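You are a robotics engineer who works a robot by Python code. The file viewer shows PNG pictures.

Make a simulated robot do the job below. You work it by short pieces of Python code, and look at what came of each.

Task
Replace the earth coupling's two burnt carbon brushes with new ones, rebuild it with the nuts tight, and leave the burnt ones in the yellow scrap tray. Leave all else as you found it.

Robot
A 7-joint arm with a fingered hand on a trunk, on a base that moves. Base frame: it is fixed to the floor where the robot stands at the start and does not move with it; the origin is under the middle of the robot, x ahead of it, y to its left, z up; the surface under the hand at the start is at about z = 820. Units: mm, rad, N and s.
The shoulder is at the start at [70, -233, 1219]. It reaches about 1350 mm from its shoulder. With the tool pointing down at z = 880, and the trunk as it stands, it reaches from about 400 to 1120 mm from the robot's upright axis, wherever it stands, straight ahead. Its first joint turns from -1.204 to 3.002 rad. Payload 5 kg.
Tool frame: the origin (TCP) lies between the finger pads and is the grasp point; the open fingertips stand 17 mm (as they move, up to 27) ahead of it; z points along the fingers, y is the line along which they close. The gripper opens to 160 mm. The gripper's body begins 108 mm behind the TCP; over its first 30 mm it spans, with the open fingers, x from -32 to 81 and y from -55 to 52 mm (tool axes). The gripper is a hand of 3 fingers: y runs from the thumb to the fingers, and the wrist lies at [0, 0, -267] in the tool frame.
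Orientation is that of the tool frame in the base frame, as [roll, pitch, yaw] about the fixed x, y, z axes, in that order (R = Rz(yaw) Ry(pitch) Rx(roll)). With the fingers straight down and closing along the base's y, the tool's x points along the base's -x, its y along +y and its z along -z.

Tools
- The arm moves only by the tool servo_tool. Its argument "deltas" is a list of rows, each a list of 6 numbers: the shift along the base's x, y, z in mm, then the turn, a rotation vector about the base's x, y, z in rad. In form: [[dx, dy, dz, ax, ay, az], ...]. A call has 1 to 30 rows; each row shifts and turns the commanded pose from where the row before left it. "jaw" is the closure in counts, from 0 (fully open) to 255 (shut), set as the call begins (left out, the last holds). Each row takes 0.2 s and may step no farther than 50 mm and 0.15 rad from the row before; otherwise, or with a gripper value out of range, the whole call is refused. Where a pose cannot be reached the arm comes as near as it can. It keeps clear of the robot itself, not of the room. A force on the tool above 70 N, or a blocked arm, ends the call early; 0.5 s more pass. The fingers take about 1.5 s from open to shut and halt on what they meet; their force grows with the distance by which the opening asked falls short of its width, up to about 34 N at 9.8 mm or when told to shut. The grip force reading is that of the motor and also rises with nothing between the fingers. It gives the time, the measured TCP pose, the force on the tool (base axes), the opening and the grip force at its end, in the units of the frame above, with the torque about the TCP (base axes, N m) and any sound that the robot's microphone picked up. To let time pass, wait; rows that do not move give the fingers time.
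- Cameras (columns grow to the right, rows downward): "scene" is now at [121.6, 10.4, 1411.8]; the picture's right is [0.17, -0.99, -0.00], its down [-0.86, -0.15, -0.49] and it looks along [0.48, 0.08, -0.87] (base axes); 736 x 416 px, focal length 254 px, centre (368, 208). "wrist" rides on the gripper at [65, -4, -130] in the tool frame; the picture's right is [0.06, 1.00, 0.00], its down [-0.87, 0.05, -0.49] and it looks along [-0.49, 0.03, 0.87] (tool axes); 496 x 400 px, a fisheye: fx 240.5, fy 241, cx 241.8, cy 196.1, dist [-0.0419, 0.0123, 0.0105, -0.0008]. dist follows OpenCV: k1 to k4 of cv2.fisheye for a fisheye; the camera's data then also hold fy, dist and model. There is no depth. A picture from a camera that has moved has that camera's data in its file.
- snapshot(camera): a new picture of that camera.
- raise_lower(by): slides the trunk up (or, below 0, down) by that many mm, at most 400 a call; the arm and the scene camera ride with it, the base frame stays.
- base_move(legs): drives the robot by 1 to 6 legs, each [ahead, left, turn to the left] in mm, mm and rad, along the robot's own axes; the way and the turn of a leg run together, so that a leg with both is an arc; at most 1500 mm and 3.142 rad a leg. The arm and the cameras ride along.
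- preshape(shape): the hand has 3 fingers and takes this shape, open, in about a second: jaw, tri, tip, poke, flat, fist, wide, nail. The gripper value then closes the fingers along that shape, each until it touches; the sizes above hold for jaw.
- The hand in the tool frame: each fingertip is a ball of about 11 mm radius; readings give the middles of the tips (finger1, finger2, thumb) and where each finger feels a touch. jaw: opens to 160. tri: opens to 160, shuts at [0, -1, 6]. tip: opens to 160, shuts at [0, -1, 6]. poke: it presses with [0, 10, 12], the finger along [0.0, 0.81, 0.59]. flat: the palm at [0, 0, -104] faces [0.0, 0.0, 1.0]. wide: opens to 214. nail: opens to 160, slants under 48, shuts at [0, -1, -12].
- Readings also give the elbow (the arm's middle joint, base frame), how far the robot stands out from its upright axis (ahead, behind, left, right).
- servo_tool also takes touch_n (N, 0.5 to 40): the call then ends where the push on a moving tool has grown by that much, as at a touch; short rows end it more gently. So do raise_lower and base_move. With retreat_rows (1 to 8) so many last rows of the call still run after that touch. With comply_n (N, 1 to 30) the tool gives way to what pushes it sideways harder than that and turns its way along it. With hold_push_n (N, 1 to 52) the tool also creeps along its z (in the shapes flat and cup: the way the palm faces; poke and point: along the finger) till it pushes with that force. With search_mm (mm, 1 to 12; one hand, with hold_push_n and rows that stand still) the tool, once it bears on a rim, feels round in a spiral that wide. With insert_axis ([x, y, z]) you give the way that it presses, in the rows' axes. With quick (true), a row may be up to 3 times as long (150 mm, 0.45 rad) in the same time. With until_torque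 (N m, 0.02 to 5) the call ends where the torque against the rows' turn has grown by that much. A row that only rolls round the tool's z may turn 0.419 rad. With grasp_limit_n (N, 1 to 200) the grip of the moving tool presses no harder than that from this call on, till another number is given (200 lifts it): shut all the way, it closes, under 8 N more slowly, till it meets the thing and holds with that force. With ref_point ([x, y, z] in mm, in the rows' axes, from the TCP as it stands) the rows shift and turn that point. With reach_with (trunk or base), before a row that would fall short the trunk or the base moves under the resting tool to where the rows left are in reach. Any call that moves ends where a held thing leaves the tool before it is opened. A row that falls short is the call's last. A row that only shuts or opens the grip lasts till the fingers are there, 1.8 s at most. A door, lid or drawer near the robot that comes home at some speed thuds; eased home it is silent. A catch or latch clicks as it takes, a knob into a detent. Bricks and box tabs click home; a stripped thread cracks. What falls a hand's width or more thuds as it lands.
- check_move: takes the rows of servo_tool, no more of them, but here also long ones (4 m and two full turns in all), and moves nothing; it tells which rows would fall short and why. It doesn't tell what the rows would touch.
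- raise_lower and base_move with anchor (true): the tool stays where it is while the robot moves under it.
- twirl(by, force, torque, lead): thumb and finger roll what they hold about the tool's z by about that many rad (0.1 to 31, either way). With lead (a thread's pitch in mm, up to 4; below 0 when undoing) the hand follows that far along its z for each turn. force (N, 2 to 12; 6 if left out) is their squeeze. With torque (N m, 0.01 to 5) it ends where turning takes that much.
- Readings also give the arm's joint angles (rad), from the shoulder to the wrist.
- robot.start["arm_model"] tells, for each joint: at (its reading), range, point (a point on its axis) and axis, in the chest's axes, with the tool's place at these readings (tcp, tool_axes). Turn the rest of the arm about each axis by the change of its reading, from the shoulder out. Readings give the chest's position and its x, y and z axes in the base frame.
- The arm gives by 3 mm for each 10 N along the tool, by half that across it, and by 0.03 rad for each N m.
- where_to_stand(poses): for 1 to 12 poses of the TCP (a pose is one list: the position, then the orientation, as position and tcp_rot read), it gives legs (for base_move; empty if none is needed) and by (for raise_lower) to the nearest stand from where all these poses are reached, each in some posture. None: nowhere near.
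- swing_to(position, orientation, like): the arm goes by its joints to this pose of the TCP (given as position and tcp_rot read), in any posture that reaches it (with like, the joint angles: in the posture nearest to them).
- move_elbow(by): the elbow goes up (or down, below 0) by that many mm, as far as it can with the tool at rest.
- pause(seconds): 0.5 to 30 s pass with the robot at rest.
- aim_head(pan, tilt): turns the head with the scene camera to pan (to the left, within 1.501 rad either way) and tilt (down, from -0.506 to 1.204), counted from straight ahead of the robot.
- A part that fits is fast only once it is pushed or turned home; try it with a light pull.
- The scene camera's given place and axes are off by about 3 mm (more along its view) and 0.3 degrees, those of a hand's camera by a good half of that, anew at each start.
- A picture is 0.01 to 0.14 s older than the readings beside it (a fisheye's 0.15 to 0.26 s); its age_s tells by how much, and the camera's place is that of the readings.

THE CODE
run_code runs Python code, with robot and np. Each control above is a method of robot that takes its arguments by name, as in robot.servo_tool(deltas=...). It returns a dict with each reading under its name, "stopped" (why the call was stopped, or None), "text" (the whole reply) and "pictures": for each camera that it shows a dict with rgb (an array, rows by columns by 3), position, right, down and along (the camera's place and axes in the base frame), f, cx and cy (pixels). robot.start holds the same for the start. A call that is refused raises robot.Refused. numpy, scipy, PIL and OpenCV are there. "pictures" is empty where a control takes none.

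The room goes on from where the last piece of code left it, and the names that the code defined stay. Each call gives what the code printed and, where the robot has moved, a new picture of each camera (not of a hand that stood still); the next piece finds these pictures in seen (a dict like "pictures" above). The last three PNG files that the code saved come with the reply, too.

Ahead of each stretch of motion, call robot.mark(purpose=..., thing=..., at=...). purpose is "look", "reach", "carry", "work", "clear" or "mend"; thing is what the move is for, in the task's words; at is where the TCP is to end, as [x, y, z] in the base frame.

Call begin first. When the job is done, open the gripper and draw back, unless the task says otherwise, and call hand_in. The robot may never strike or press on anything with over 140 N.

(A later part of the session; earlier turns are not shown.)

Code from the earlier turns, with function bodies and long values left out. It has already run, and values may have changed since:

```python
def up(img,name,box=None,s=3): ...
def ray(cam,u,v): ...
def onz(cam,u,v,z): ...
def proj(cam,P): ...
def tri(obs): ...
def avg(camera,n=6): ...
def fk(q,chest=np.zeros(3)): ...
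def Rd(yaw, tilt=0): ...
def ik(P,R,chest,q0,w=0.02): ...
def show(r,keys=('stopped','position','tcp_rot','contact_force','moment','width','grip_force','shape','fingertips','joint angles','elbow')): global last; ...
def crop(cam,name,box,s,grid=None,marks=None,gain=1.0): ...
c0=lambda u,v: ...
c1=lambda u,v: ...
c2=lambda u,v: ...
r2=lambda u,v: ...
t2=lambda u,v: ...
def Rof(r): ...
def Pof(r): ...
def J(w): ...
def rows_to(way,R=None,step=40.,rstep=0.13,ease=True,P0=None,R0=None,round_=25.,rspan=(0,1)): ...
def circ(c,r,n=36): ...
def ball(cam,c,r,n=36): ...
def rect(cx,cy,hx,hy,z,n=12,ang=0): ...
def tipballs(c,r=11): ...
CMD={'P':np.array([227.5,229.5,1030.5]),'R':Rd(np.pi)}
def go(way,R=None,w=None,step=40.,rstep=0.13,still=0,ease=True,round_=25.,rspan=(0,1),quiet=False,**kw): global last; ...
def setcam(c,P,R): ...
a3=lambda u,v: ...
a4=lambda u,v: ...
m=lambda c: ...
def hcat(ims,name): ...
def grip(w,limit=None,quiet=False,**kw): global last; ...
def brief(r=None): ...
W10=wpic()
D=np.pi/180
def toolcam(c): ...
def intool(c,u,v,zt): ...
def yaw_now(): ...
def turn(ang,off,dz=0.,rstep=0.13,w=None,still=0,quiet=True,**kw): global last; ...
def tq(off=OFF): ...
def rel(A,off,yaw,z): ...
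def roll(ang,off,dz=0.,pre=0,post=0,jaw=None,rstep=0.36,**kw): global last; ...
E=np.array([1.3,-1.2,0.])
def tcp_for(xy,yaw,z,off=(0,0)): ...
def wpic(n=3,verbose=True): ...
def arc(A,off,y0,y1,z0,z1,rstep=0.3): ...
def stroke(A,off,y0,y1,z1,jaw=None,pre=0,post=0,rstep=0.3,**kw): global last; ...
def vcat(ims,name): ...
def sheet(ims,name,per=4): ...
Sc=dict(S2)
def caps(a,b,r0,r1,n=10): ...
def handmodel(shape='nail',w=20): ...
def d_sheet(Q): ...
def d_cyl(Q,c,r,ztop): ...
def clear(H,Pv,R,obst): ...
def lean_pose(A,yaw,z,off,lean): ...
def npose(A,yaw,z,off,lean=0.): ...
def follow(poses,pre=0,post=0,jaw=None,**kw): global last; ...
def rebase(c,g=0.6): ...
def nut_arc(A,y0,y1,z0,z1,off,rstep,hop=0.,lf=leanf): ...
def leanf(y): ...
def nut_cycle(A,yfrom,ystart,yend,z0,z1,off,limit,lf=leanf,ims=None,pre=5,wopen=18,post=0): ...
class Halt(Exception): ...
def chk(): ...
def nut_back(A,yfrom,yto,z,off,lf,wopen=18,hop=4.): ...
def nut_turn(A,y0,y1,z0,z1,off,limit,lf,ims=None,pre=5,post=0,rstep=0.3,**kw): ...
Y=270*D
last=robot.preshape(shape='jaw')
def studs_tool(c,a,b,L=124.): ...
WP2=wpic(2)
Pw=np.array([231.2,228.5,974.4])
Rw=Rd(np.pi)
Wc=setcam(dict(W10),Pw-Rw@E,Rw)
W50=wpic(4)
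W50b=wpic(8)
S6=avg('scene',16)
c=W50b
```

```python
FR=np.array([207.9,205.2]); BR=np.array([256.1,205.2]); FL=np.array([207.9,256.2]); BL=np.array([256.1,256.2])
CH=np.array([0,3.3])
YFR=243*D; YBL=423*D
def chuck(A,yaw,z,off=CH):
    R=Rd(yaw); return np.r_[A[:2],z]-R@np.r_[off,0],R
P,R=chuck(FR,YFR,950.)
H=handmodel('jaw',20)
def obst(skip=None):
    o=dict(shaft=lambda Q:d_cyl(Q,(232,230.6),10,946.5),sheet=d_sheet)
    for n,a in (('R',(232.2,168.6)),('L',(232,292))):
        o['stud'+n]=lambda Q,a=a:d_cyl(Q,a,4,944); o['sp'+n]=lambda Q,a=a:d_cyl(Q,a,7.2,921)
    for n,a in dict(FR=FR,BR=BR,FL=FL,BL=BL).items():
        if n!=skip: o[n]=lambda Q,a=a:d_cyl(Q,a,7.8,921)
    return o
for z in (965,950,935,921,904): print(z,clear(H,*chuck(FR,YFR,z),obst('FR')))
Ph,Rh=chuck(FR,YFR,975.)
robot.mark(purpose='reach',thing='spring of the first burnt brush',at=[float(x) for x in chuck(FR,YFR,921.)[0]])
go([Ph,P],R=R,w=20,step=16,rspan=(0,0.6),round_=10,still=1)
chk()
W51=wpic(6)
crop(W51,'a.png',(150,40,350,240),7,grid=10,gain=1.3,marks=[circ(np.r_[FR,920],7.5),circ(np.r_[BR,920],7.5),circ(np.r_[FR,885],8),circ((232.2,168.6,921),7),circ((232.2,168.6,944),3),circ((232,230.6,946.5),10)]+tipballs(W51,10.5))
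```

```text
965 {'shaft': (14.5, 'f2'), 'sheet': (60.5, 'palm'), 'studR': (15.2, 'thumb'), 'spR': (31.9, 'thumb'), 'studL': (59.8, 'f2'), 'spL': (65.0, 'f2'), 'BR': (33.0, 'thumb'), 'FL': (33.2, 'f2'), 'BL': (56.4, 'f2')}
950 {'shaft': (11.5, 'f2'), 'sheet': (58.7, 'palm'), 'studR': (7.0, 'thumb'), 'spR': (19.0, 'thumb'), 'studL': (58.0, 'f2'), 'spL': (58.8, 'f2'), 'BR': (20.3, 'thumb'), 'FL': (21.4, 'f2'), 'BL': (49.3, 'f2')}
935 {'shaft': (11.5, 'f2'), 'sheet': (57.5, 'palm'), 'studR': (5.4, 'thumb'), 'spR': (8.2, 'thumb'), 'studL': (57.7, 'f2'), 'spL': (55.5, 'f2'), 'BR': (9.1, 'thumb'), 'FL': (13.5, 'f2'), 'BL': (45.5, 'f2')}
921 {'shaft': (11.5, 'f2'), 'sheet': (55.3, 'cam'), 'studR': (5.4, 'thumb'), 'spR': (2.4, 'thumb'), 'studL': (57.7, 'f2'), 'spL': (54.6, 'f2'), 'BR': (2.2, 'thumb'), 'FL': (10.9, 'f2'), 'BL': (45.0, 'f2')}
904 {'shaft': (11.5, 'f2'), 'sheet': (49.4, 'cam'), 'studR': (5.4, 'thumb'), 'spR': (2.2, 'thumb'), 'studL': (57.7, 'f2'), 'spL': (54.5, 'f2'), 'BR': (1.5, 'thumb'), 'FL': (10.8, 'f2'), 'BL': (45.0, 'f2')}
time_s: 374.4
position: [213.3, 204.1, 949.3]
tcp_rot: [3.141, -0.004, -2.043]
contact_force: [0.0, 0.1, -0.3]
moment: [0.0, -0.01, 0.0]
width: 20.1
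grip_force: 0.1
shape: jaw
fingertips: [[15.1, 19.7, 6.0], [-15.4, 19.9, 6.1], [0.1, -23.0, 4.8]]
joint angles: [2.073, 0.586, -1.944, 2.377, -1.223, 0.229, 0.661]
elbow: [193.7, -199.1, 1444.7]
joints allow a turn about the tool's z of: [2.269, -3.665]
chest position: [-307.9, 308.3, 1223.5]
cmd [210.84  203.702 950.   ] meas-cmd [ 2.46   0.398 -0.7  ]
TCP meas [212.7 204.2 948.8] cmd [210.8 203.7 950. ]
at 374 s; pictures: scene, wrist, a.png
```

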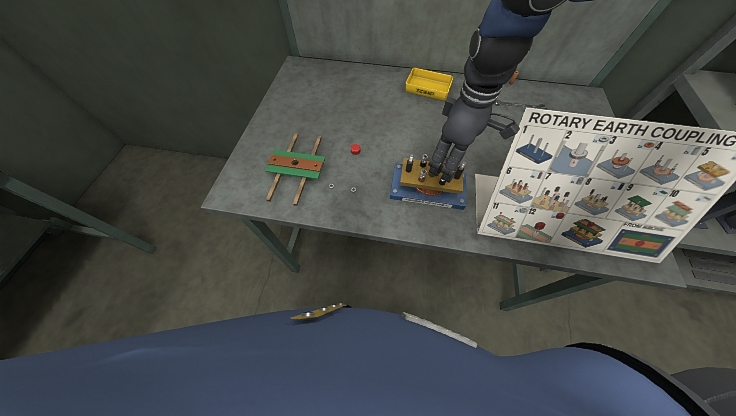

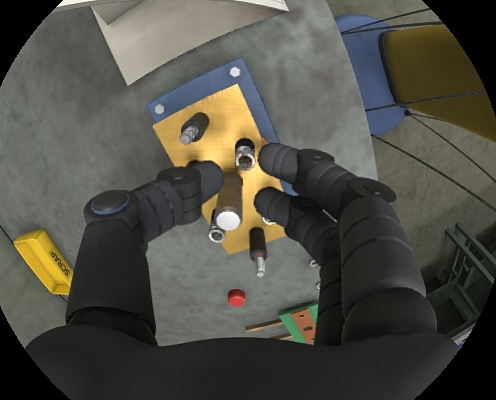

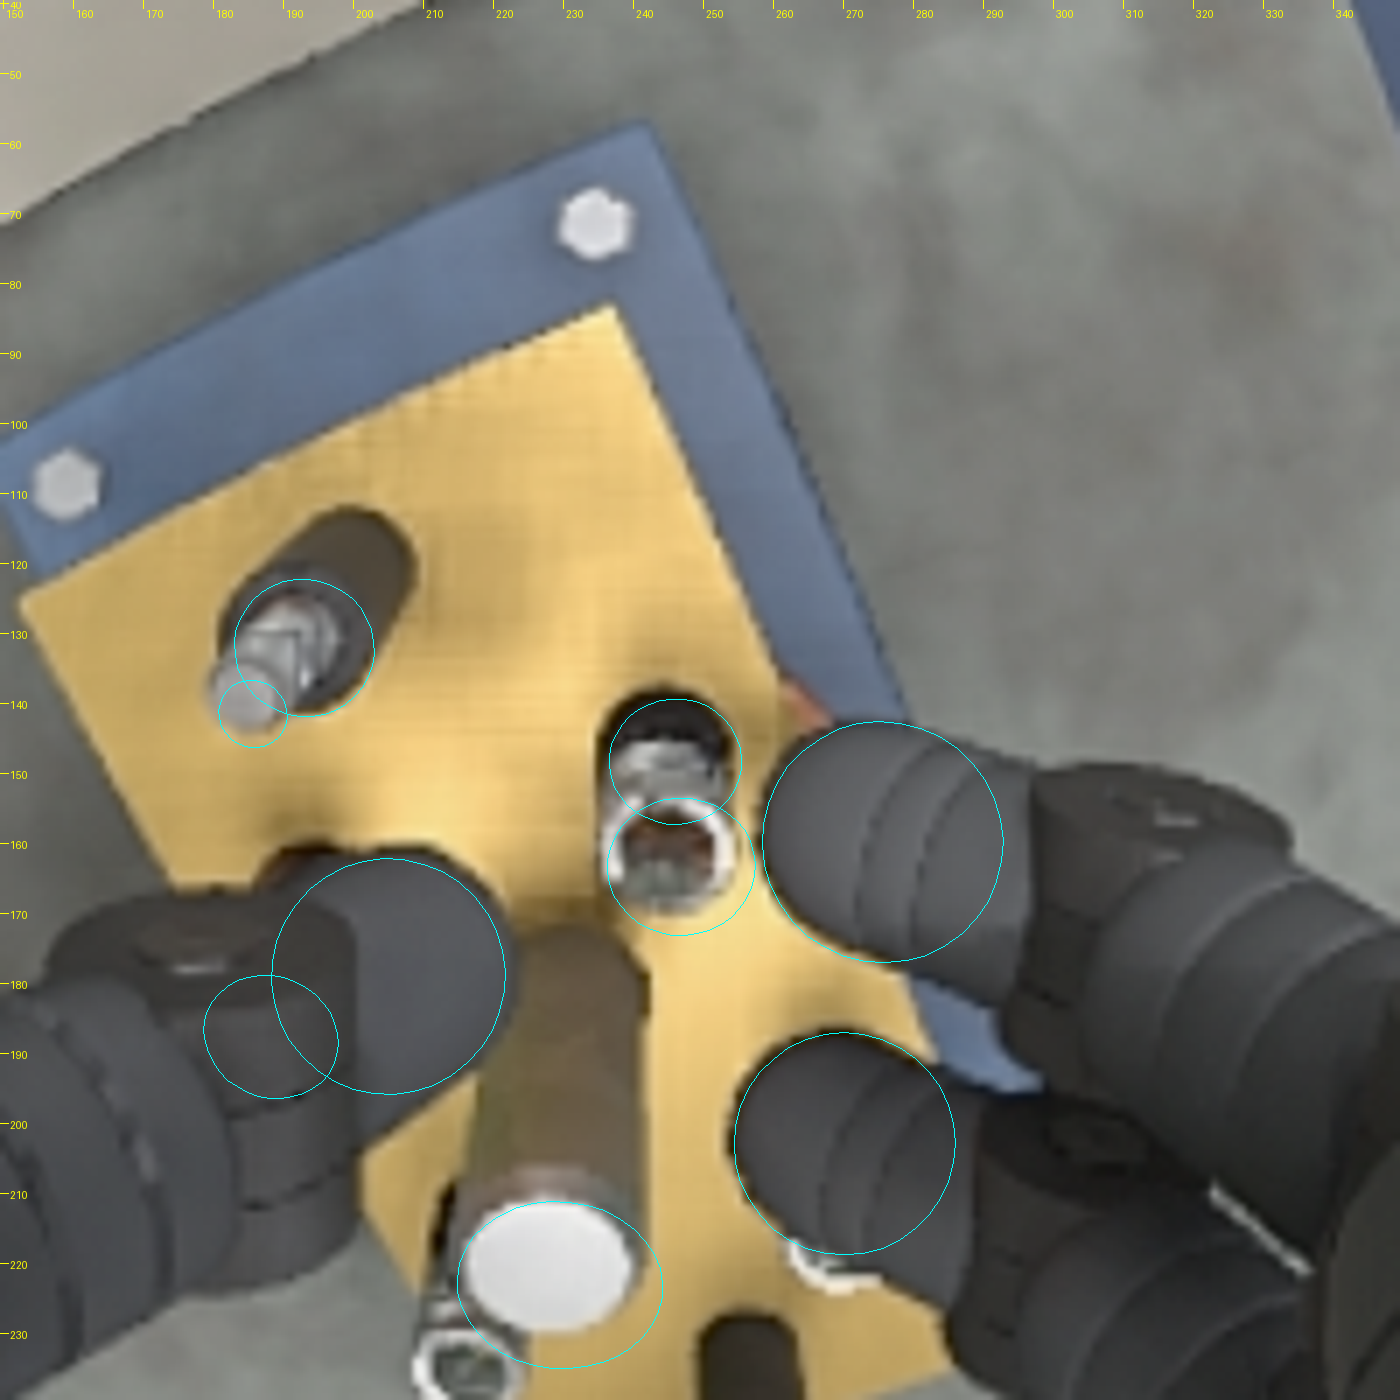

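```python
c=W51
def tl(c,Pw): return (c['R'].T@(np.array(Pw)-c['P'])).round(1)
for nm,(u,v,z) in dict(FRtop=(244.9,161.5,920),FRbase=(244.5,146.6,885),sp=(191.3,131.2,921),tip=(185,139.8,944),shaft=(228,220.5,946.5),corner1=(237,83,885),corner2=(152.5,125,885),BL=(216,235,920)).items():
    p=onz(c,u,v,z); print(nm,p.round(1),tl(c,p))
print(tri([(W50b,239.3,112.6),(c,244.9,161.5)]),tri([(W50b,205.7,152),(c,228,220.5)]),tri([(W50b,207.5,68.5),(c,185,139.8)]))
# thumb DIP side disk centre, f1 DIP side disk centre
for x in (11,12,13,14):
    tc=toolcam(c); o,d=ray(tc,178.5,174.5); print('thumb DIP if side at',x,(o+d*(x-o[0])/d[0]).round(1))
for x in (25,26,27):
    o,d=ray(tc,316,155); print('f1 DIP',x,(o+d*(x-o[0])/d[0]).round(1))
crop(W51,'a.png',(120,130,340,260),8,grid=10,gain=2.0)
```

```text
FRtop [208.6 203.3 920. ] [ 3.9  2.  28.8]
FRbase [208.4 203.2 885. ] [ 3.9  2.1 63.8]
sp [232.9 167.5 921. ] [ 24.7 -35.9  27.9]
tip [232.  167.5 944. ] [ 25.2 -35.1   4.9]
shaft [231.8 227.9 946.5] [-28.6  -7.4   2.2]
corner1 [192.5 151.4 885. ] [57.2 -7.3 64. ]
corner2 [271.9 151.6 885. ] [ 21.  -77.8  63.9]
BL [256.7 253.8 920. ] [-63.  -17.8  28.6]
(array([208.512, 205.171, 916.014]), [0.8, 0.8]) (array([233.656, 234.054, 938.059]), [1.4, 1.4]) (array([233.028, 168.481, 939.976]), [0.5, 0.5])
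thumb DIP if side at 11 [ 11.  -35.1 -13.7]
thumb DIP if side at 12 [ 12.  -34.5 -15.9]
thumb DIP if side at 13 [ 13.  -33.9 -18.1]
thumb DIP if side at 14 [ 14.  -33.3 -20.2]
f1 DIP 25 [25.  39.9 -7.6]
f1 DIP 26 [ 26.   38.8 -10.7]
f1 DIP 27 [ 27.   37.7 -13.7]
at 374 s; pictures: a.png
```

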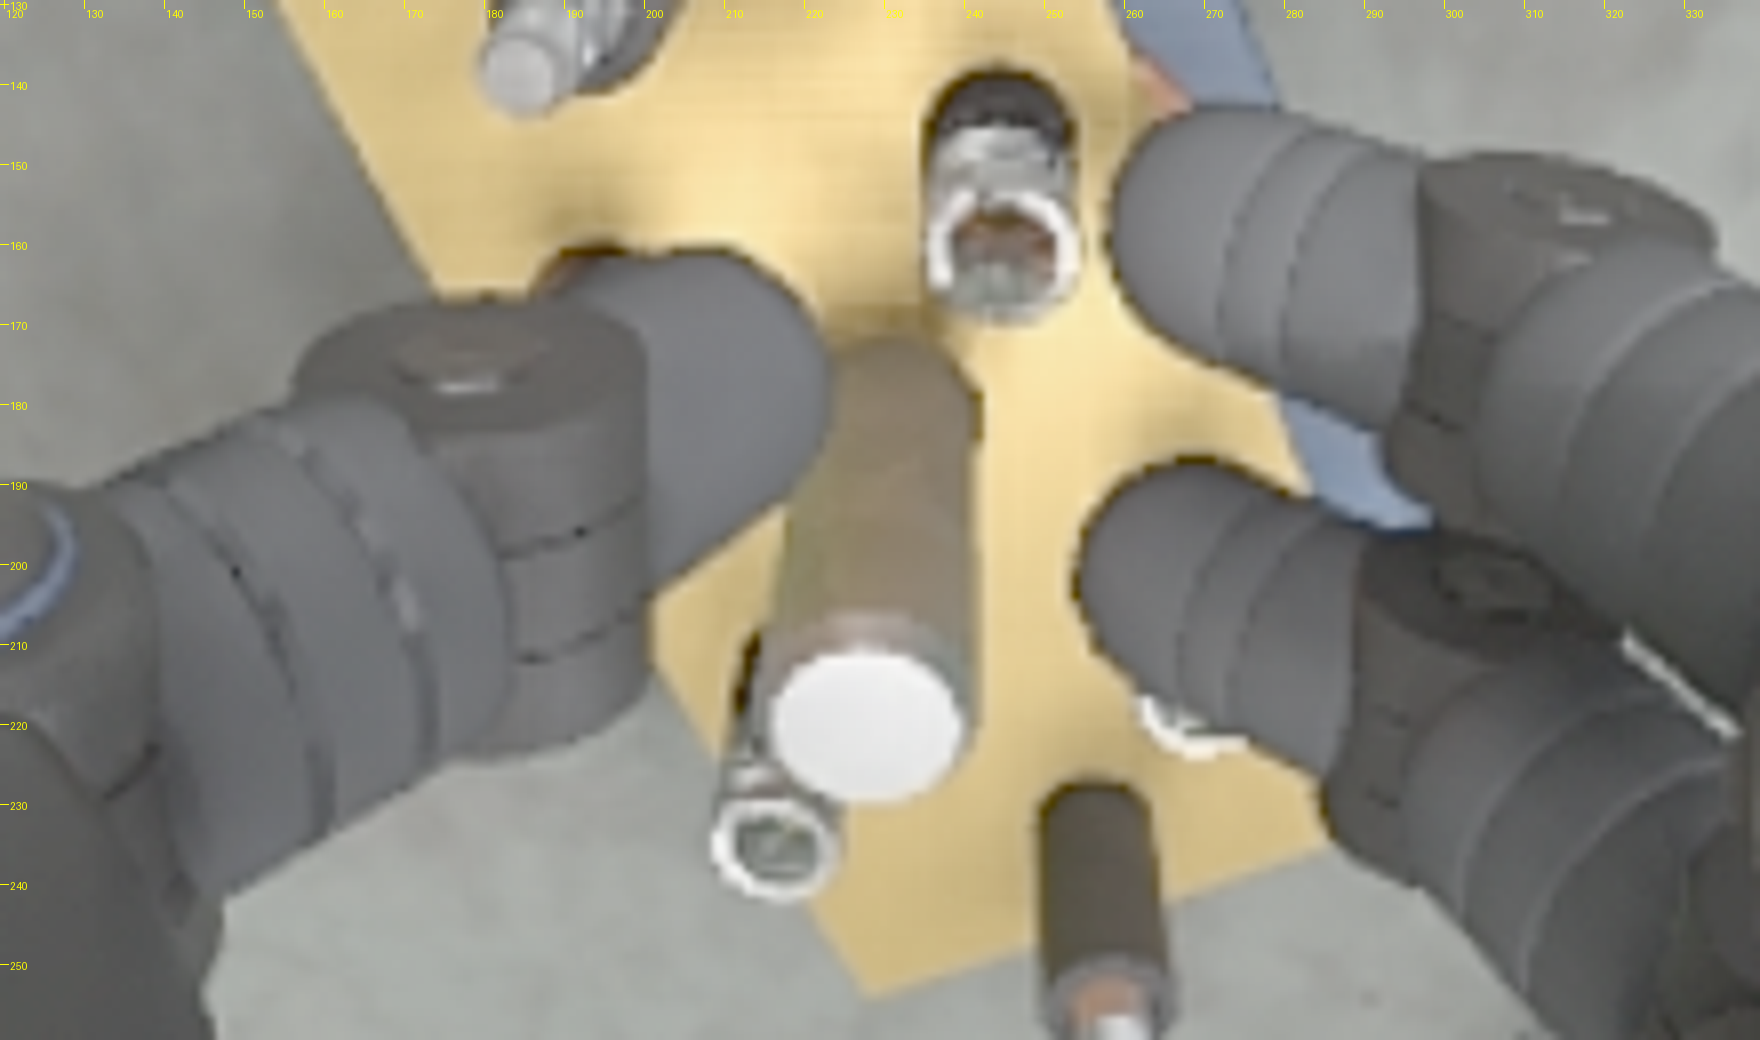

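```python
def handmodel(shape='nail',w=20):
    h=(w-22)/2; H={}
    if shape=='nail':
        th=[(0,-23-h,-13.4),(0,-49-h,-18),(0,-70-h*.6,-55),(0,-45,-120)]; fi=[(21+h,-12),(45+h,-23.5),(66+h*.6,-58),(40,-120)]
    else:
        th=[(0,-23.5-h,5),(0,-35.5-h,-17),(0,-62-h*.6,-48),(0,-45,-120)]; fi=[(21+h,6.5),(40+h,-12),(55+h*.6,-52),(40,-120)]
    rt=[11.7,12.8,14.5,15.5]; rr=[10.5,12,13.5,15]
    H['thumb']=np.array(sum([caps(th[i],th[i+1],rt[i],rt[i+1]) for i in range(3)],[]))
    for n,x in (('f1',15),('f2',-15)):
        H[n]=np.array(sum([caps((x,*fi[i]),(x,*fi[i+1]),rr[i],rr[i+1]) for i in range(3)],[]))
    pg=[(58,-133),(72,-125),(86,-147),(72,-157),(58,-133)]
    H['cam']=np.array(sum([caps((pg[i][0],y,pg[i][1]),(pg[i+1][0],y,pg[i+1][1]),0,0) for i in range(4) for y in(-13,-4,5)],[])+caps((30,-4,-140),(62,-4,-140),6,6))
    H['palm']=np.array([[x,y,z,20] for x in(-15,15) for y in(-37,0,37) for z in(-128,-147)]+[[-35,0,-140,14]]+caps((0,0,-160),(0,0,-270),36,42))
    return H
for yw in (240,243,246):
  for w in (20,8):
    for z in (921,904): print(yw,w,z,{k:v for k,v in clear(handmodel('jaw',w),*chuck(FR,yw*D,z),obst('FR')).items() if v[0]<12})
def nudge(dt,z=None):
    """commanded TCP shifted by dt (tool x,y), at height z"""
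    P=CMD['P']+CMD['R']@np.r_[dt,0.]
    if z is not None: P[2]=z
    return P
P1=nudge((3.6,-1.2),938.); P2=nudge((3.6,-1.2),921.5)
go([P1,P2],step=6,round_=5,touch_n=4,still=0)
chk()
W52=wpic(6)
crop(W52,'a.png',(150,90,330,260),8,grid=10,gain=1.6,marks=[circ(W52['P']+W52['R']@np.array([0,3.3,1.]),7.5)])
```

```text
240 20 921 {'shaft': (10.8, 'f2'), 'studR': (2.6, 'thumb'), 'spR': (2.6, 'thumb'), 'BR': (6.9, 'thumb'), 'FL': (10.3, 'f2')}
240 20 904 {'shaft': (10.8, 'f2'), 'studR': (2.6, 'thumb'), 'spR': (-0.4, 'thumb'), 'BR': (3.7, 'thumb'), 'FL': (10.1, 'f2')}
240 8 921 {'shaft': (6.3, 'f2'), 'studR': (2.4, 'thumb'), 'spR': (5.4, 'thumb'), 'BR': (9.6, 'thumb'), 'FL': (10.7, 'f2')}
240 8 904 {'shaft': (6.3, 'f2'), 'studR': (2.3, 'thumb'), 'spR': (0.3, 'thumb'), 'BR': (4.6, 'thumb'), 'FL': (9.6, 'f2')}
243 20 921 {'studR': (4.7, 'thumb'), 'spR': (4.1, 'thumb'), 'BR': (5.5, 'thumb'), 'FL': (11.6, 'f2')}
243 20 904 {'studR': (4.7, 'thumb'), 'spR': (1.6, 'thumb'), 'BR': (1.6, 'thumb'), 'FL': (11.5, 'f2')}
243 8 921 {'shaft': (7.3, 'f2'), 'studR': (4.4, 'thumb'), 'spR': (6.5, 'thumb'), 'BR': (8.6, 'thumb'), 'FL': (11.7, 'f2')}
243 8 904 {'shaft': (7.3, 'f2'), 'studR': (4.4, 'thumb'), 'spR': (2.0, 'thumb'), 'BR': (2.9, 'thumb'), 'FL': (11.1, 'f2')}
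246 20 921 {'studR': (6.8, 'thumb'), 'spR': (5.5, 'thumb'), 'BR': (4.2, 'thumb')}
246 20 904 {'studR': (6.8, 'thumb'), 'spR': (3.6, 'thumb'), 'BR': (-0.4, 'thumb')}
246 8 921 {'shaft': (8.2, 'f2'), 'studR': (6.4, 'thumb'), 'spR': (7.6, 'thumb'), 'BR': (7.6, 'thumb')}
246 8 904 {'shaft': (8.2, 'f2'), 'studR': (6.4, 'thumb'), 'spR': (3.8, 'thumb'), 'BR': (1.2, 'thumb')}
time_s: 376.2
position: [211.2, 200.1, 923.0]
tcp_rot: [3.14, -0.003, -2.043]
contact_force: [-0.3, -0.2, -0.3]
moment: [-0.01, 0.0, 0.02]
width: 20.1
grip_force: 0.0
shape: jaw
fingertips: [[15.1, 19.7, 6.0], [-15.4, 19.9, 6.1], [0.1, -23.0, 4.8]]
joint angles: [2.037, 0.586, -1.977, 2.379, -1.206, 0.169, 0.654]
elbow: [204.6, -197.2, 1429.3]
joints allow a turn about the tool's z of: [2.269, -3.665]
chest position: [-307.9, 308.2, 1223.2]
cmd [210.275 199.949 921.5  ] meas-cmd [0.925 0.151 1.5  ]
TCP meas [211.3 199.6 921.6] cmd [210.3 199.9 921.5]
at 376 s; pictures: scene, wrist, a.png
```

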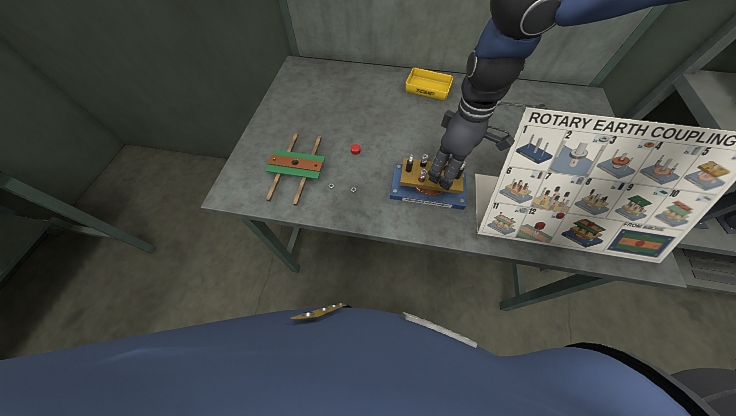

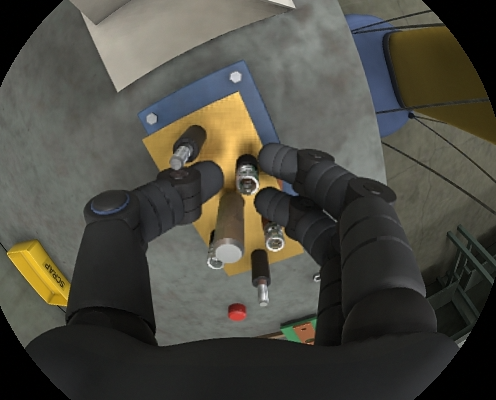

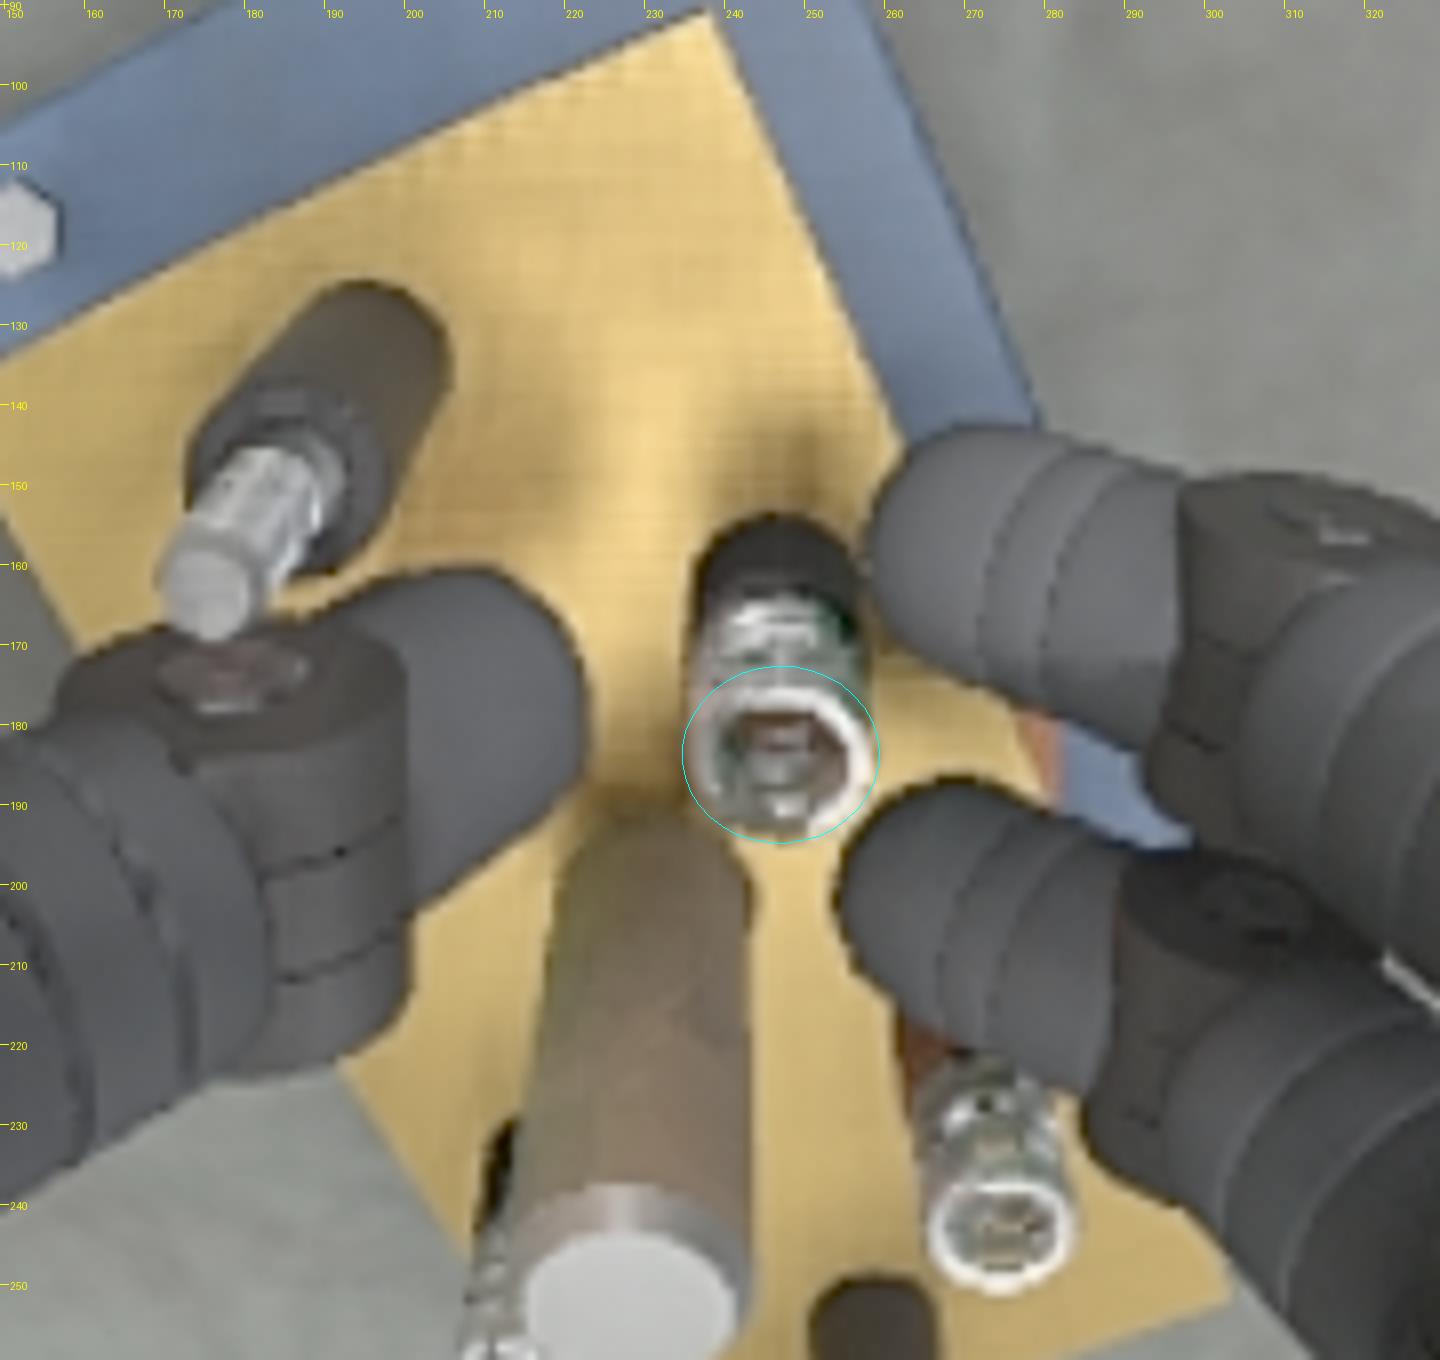

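```python
grip(0,limit=4,quiet=True); brief()
go([],still=2,quiet=True); brief(); print(last['fingertips'])
W53=wpic(6)
crop(W53,'a.png',(180,130,310,240),10,grid=10,gain=1.6,marks=[circ(W53['P']+W53['R']@np.array([0,3.3,1.]),7)])
```

```text
t 377.5 P [211.3, 200.1, 923.2] rot [3.141, -0.003, -2.043] F [0.2, 0.5, -0.5] M [0.0, 0.0, 0.01] w 1.5 g 2.4 ['mean force: [0.03, -0.15, 0.18]', 'touch: [[5.0, 8.4, 5.9], [-7.7, 9.1, 6.2], [-1.3, -1.9, 5.6]]']
t 378.1 P [211.3, 200.1, 923.4] rot [3.141, -0.003, -2.043] F [0.9, -0.4, 0.0] M [0.04, 0.01, -0.01] w 0.1 g 2.8 ['mean force: [0.56, -0.42, 0.42]', 'touch: [[6.2, 7.6, 5.4], [-7.6, 9.3, 6.9], [-1.5, -1.1, 5.1]]']
[[15.0, 9.0, 5.9], [-15.2, 14.8, 7.2], [-0.4, -11.6, 4.2]]
TCP meas [211.4 199.6 922. ] cmd [210.3 199.9 921.5]
at 378 s; pictures: scene, wrist, a.png
```

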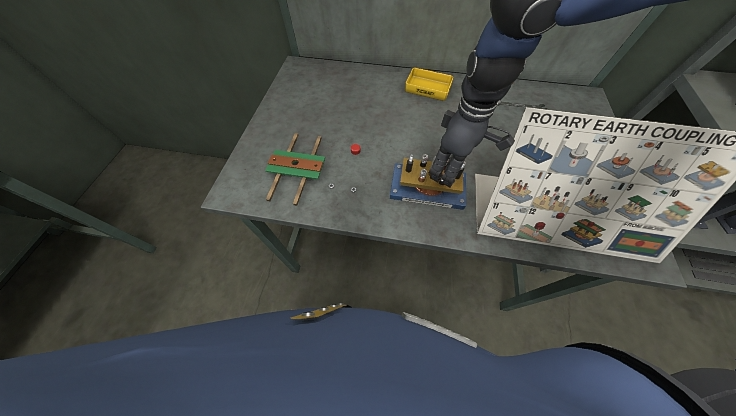

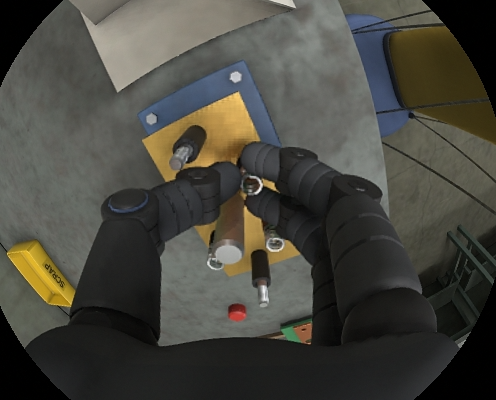

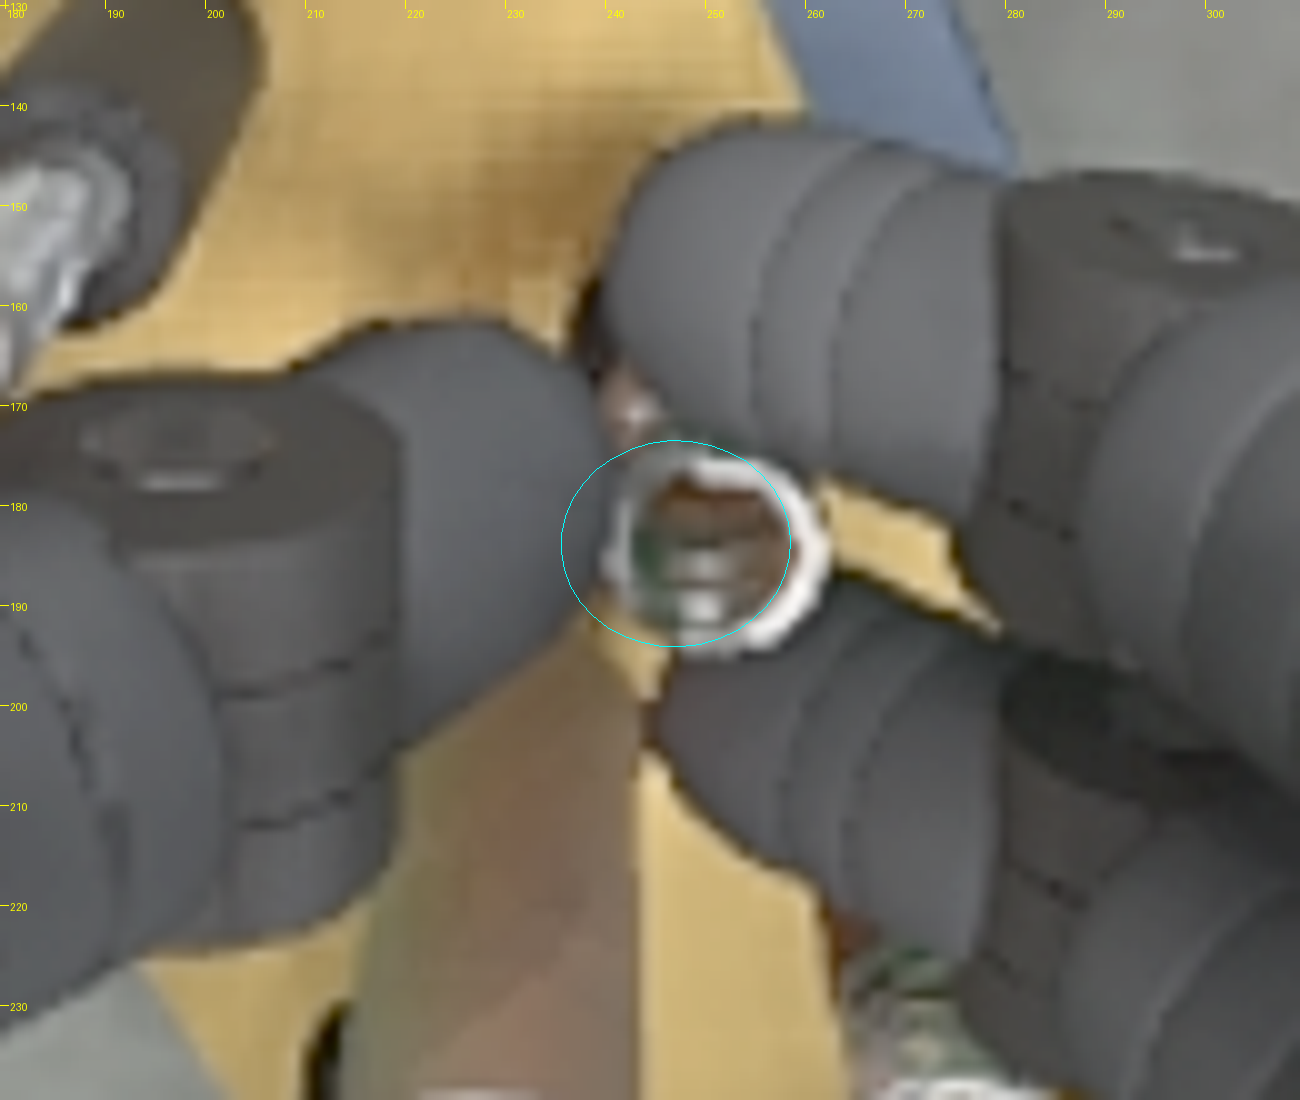

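```python
SP_SPOT=np.array([255.,385.])
robot.mark(purpose='carry',thing='spring of the first burnt brush',at=[260.,383.,843.])
go([CMD['P']+[0,0,18]],step=6,quiet=True); brief(); print(last['fingertips']); chk()
W54=wpic(6)
crop(W54,'a.png',(180,120,310,240),10,grid=10,gain=1.6,marks=[circ(W54['P']+W54['R']@np.array([0,3.3,1.]),7)])
S7=avg('scene',8); crop(S7,'b.png',(405,140,475,205),16,grid=5,gain=1.5)
```

```text
t 379.4 P [211.8, 201.9, 940.3] rot [3.141, -0.003, -2.043] F [0.3, 0.1, 0.2] M [0.0, -0.01, -0.01] w 0.1 g 4.9 ['touch: [[6.2, 7.8, 6.0], [-7.9, 9.4, 6.2], [-1.4, -1.3, 6.1]]']
[[15.0, 9.0, 5.9], [-15.2, 14.8, 7.2], [-0.4, -11.6, 4.2]]
TCP meas [211.6 201.1 939.5] cmd [210.3 199.9 939.5]
at 379 s; pictures: scene, wrist, a.png, b.png
```

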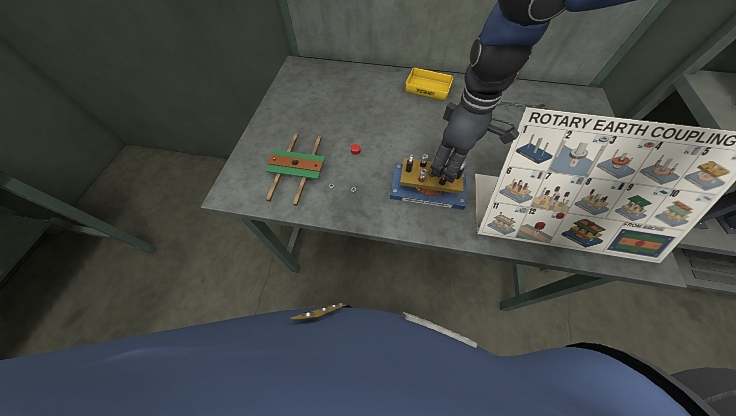

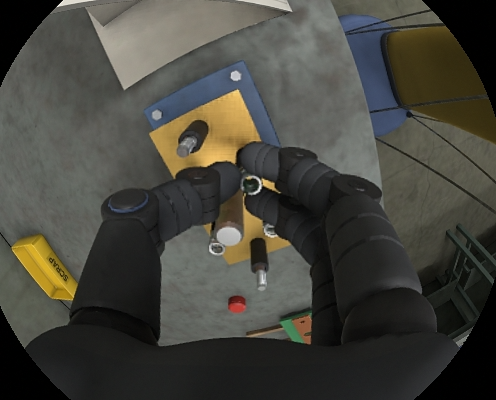

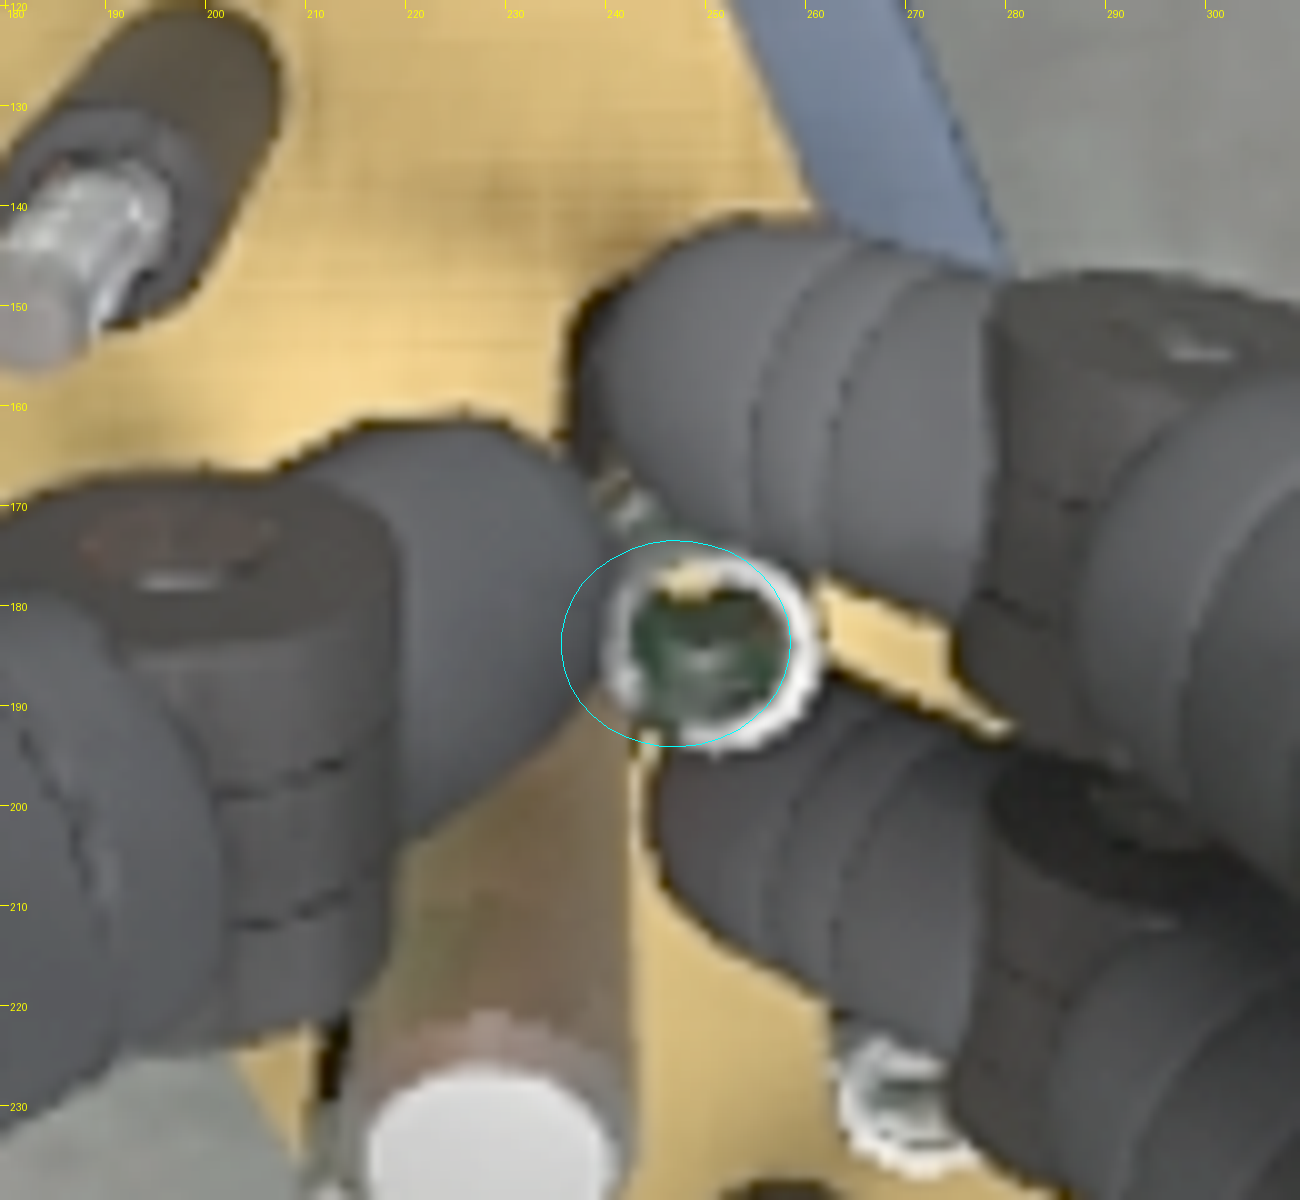

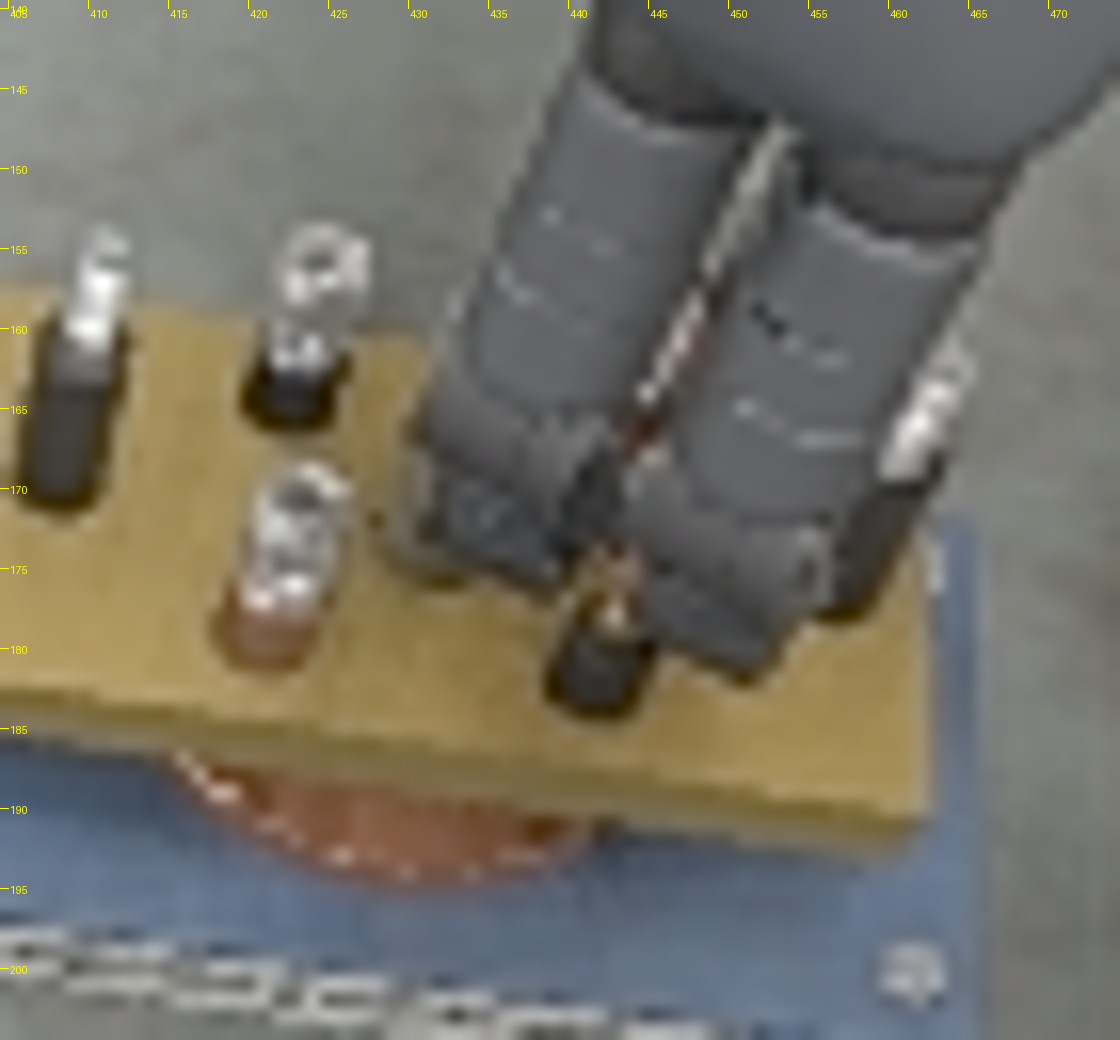

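```python
P0=CMD['P'].copy()
go([[P0[0],P0[1],982],[260,345,982],[260,383,930],[260,383,852]],step=30,round_=22,quiet=True); brief(); chk()
go([[260,383,840.5]],step=1.5,ease=False,touch_n=1.0,quiet=True); brief()
W55=wpic(6)
crop(W55,'a.png',(180,120,310,240),10,grid=10,gain=1.6)
S7=avg('scene',8); crop(S7,'b.png',(340,140,420,205),16,grid=5,gain=1.5)
crop(S7,'c.png',(405,140,475,205),16,grid=5,gain=1.5)
```

```text
t 382.4 P [262.6, 383.4, 850.4] rot [3.141, -0.003, -2.043] F [0.1, 0.4, -1.1] M [0.01, 0.02, 0.0] w 0.1 g 4.0 ['touch: [[6.7, 7.8, 6.6], [-8.0, 8.7, 6.3], [-1.3, -1.6, 6.2]]']
t 384.5 P [261.7, 384.2, 842.2] rot [3.141, -0.003, -2.043] F [0.8, 0.6, -0.2] M [0.0, -0.01, 0.0] w 0.1 g 4.3 ['touch: [[5.4, 8.1, 5.2], [-8.1, 8.8, 5.3], [-2.4, -1.1, 6.2]]']
TCP meas [261.  383.8 841.7] cmd [260.  383.  840.5]
at 384 s; pictures: scene, wrist, a.png, b.png, c.png
```

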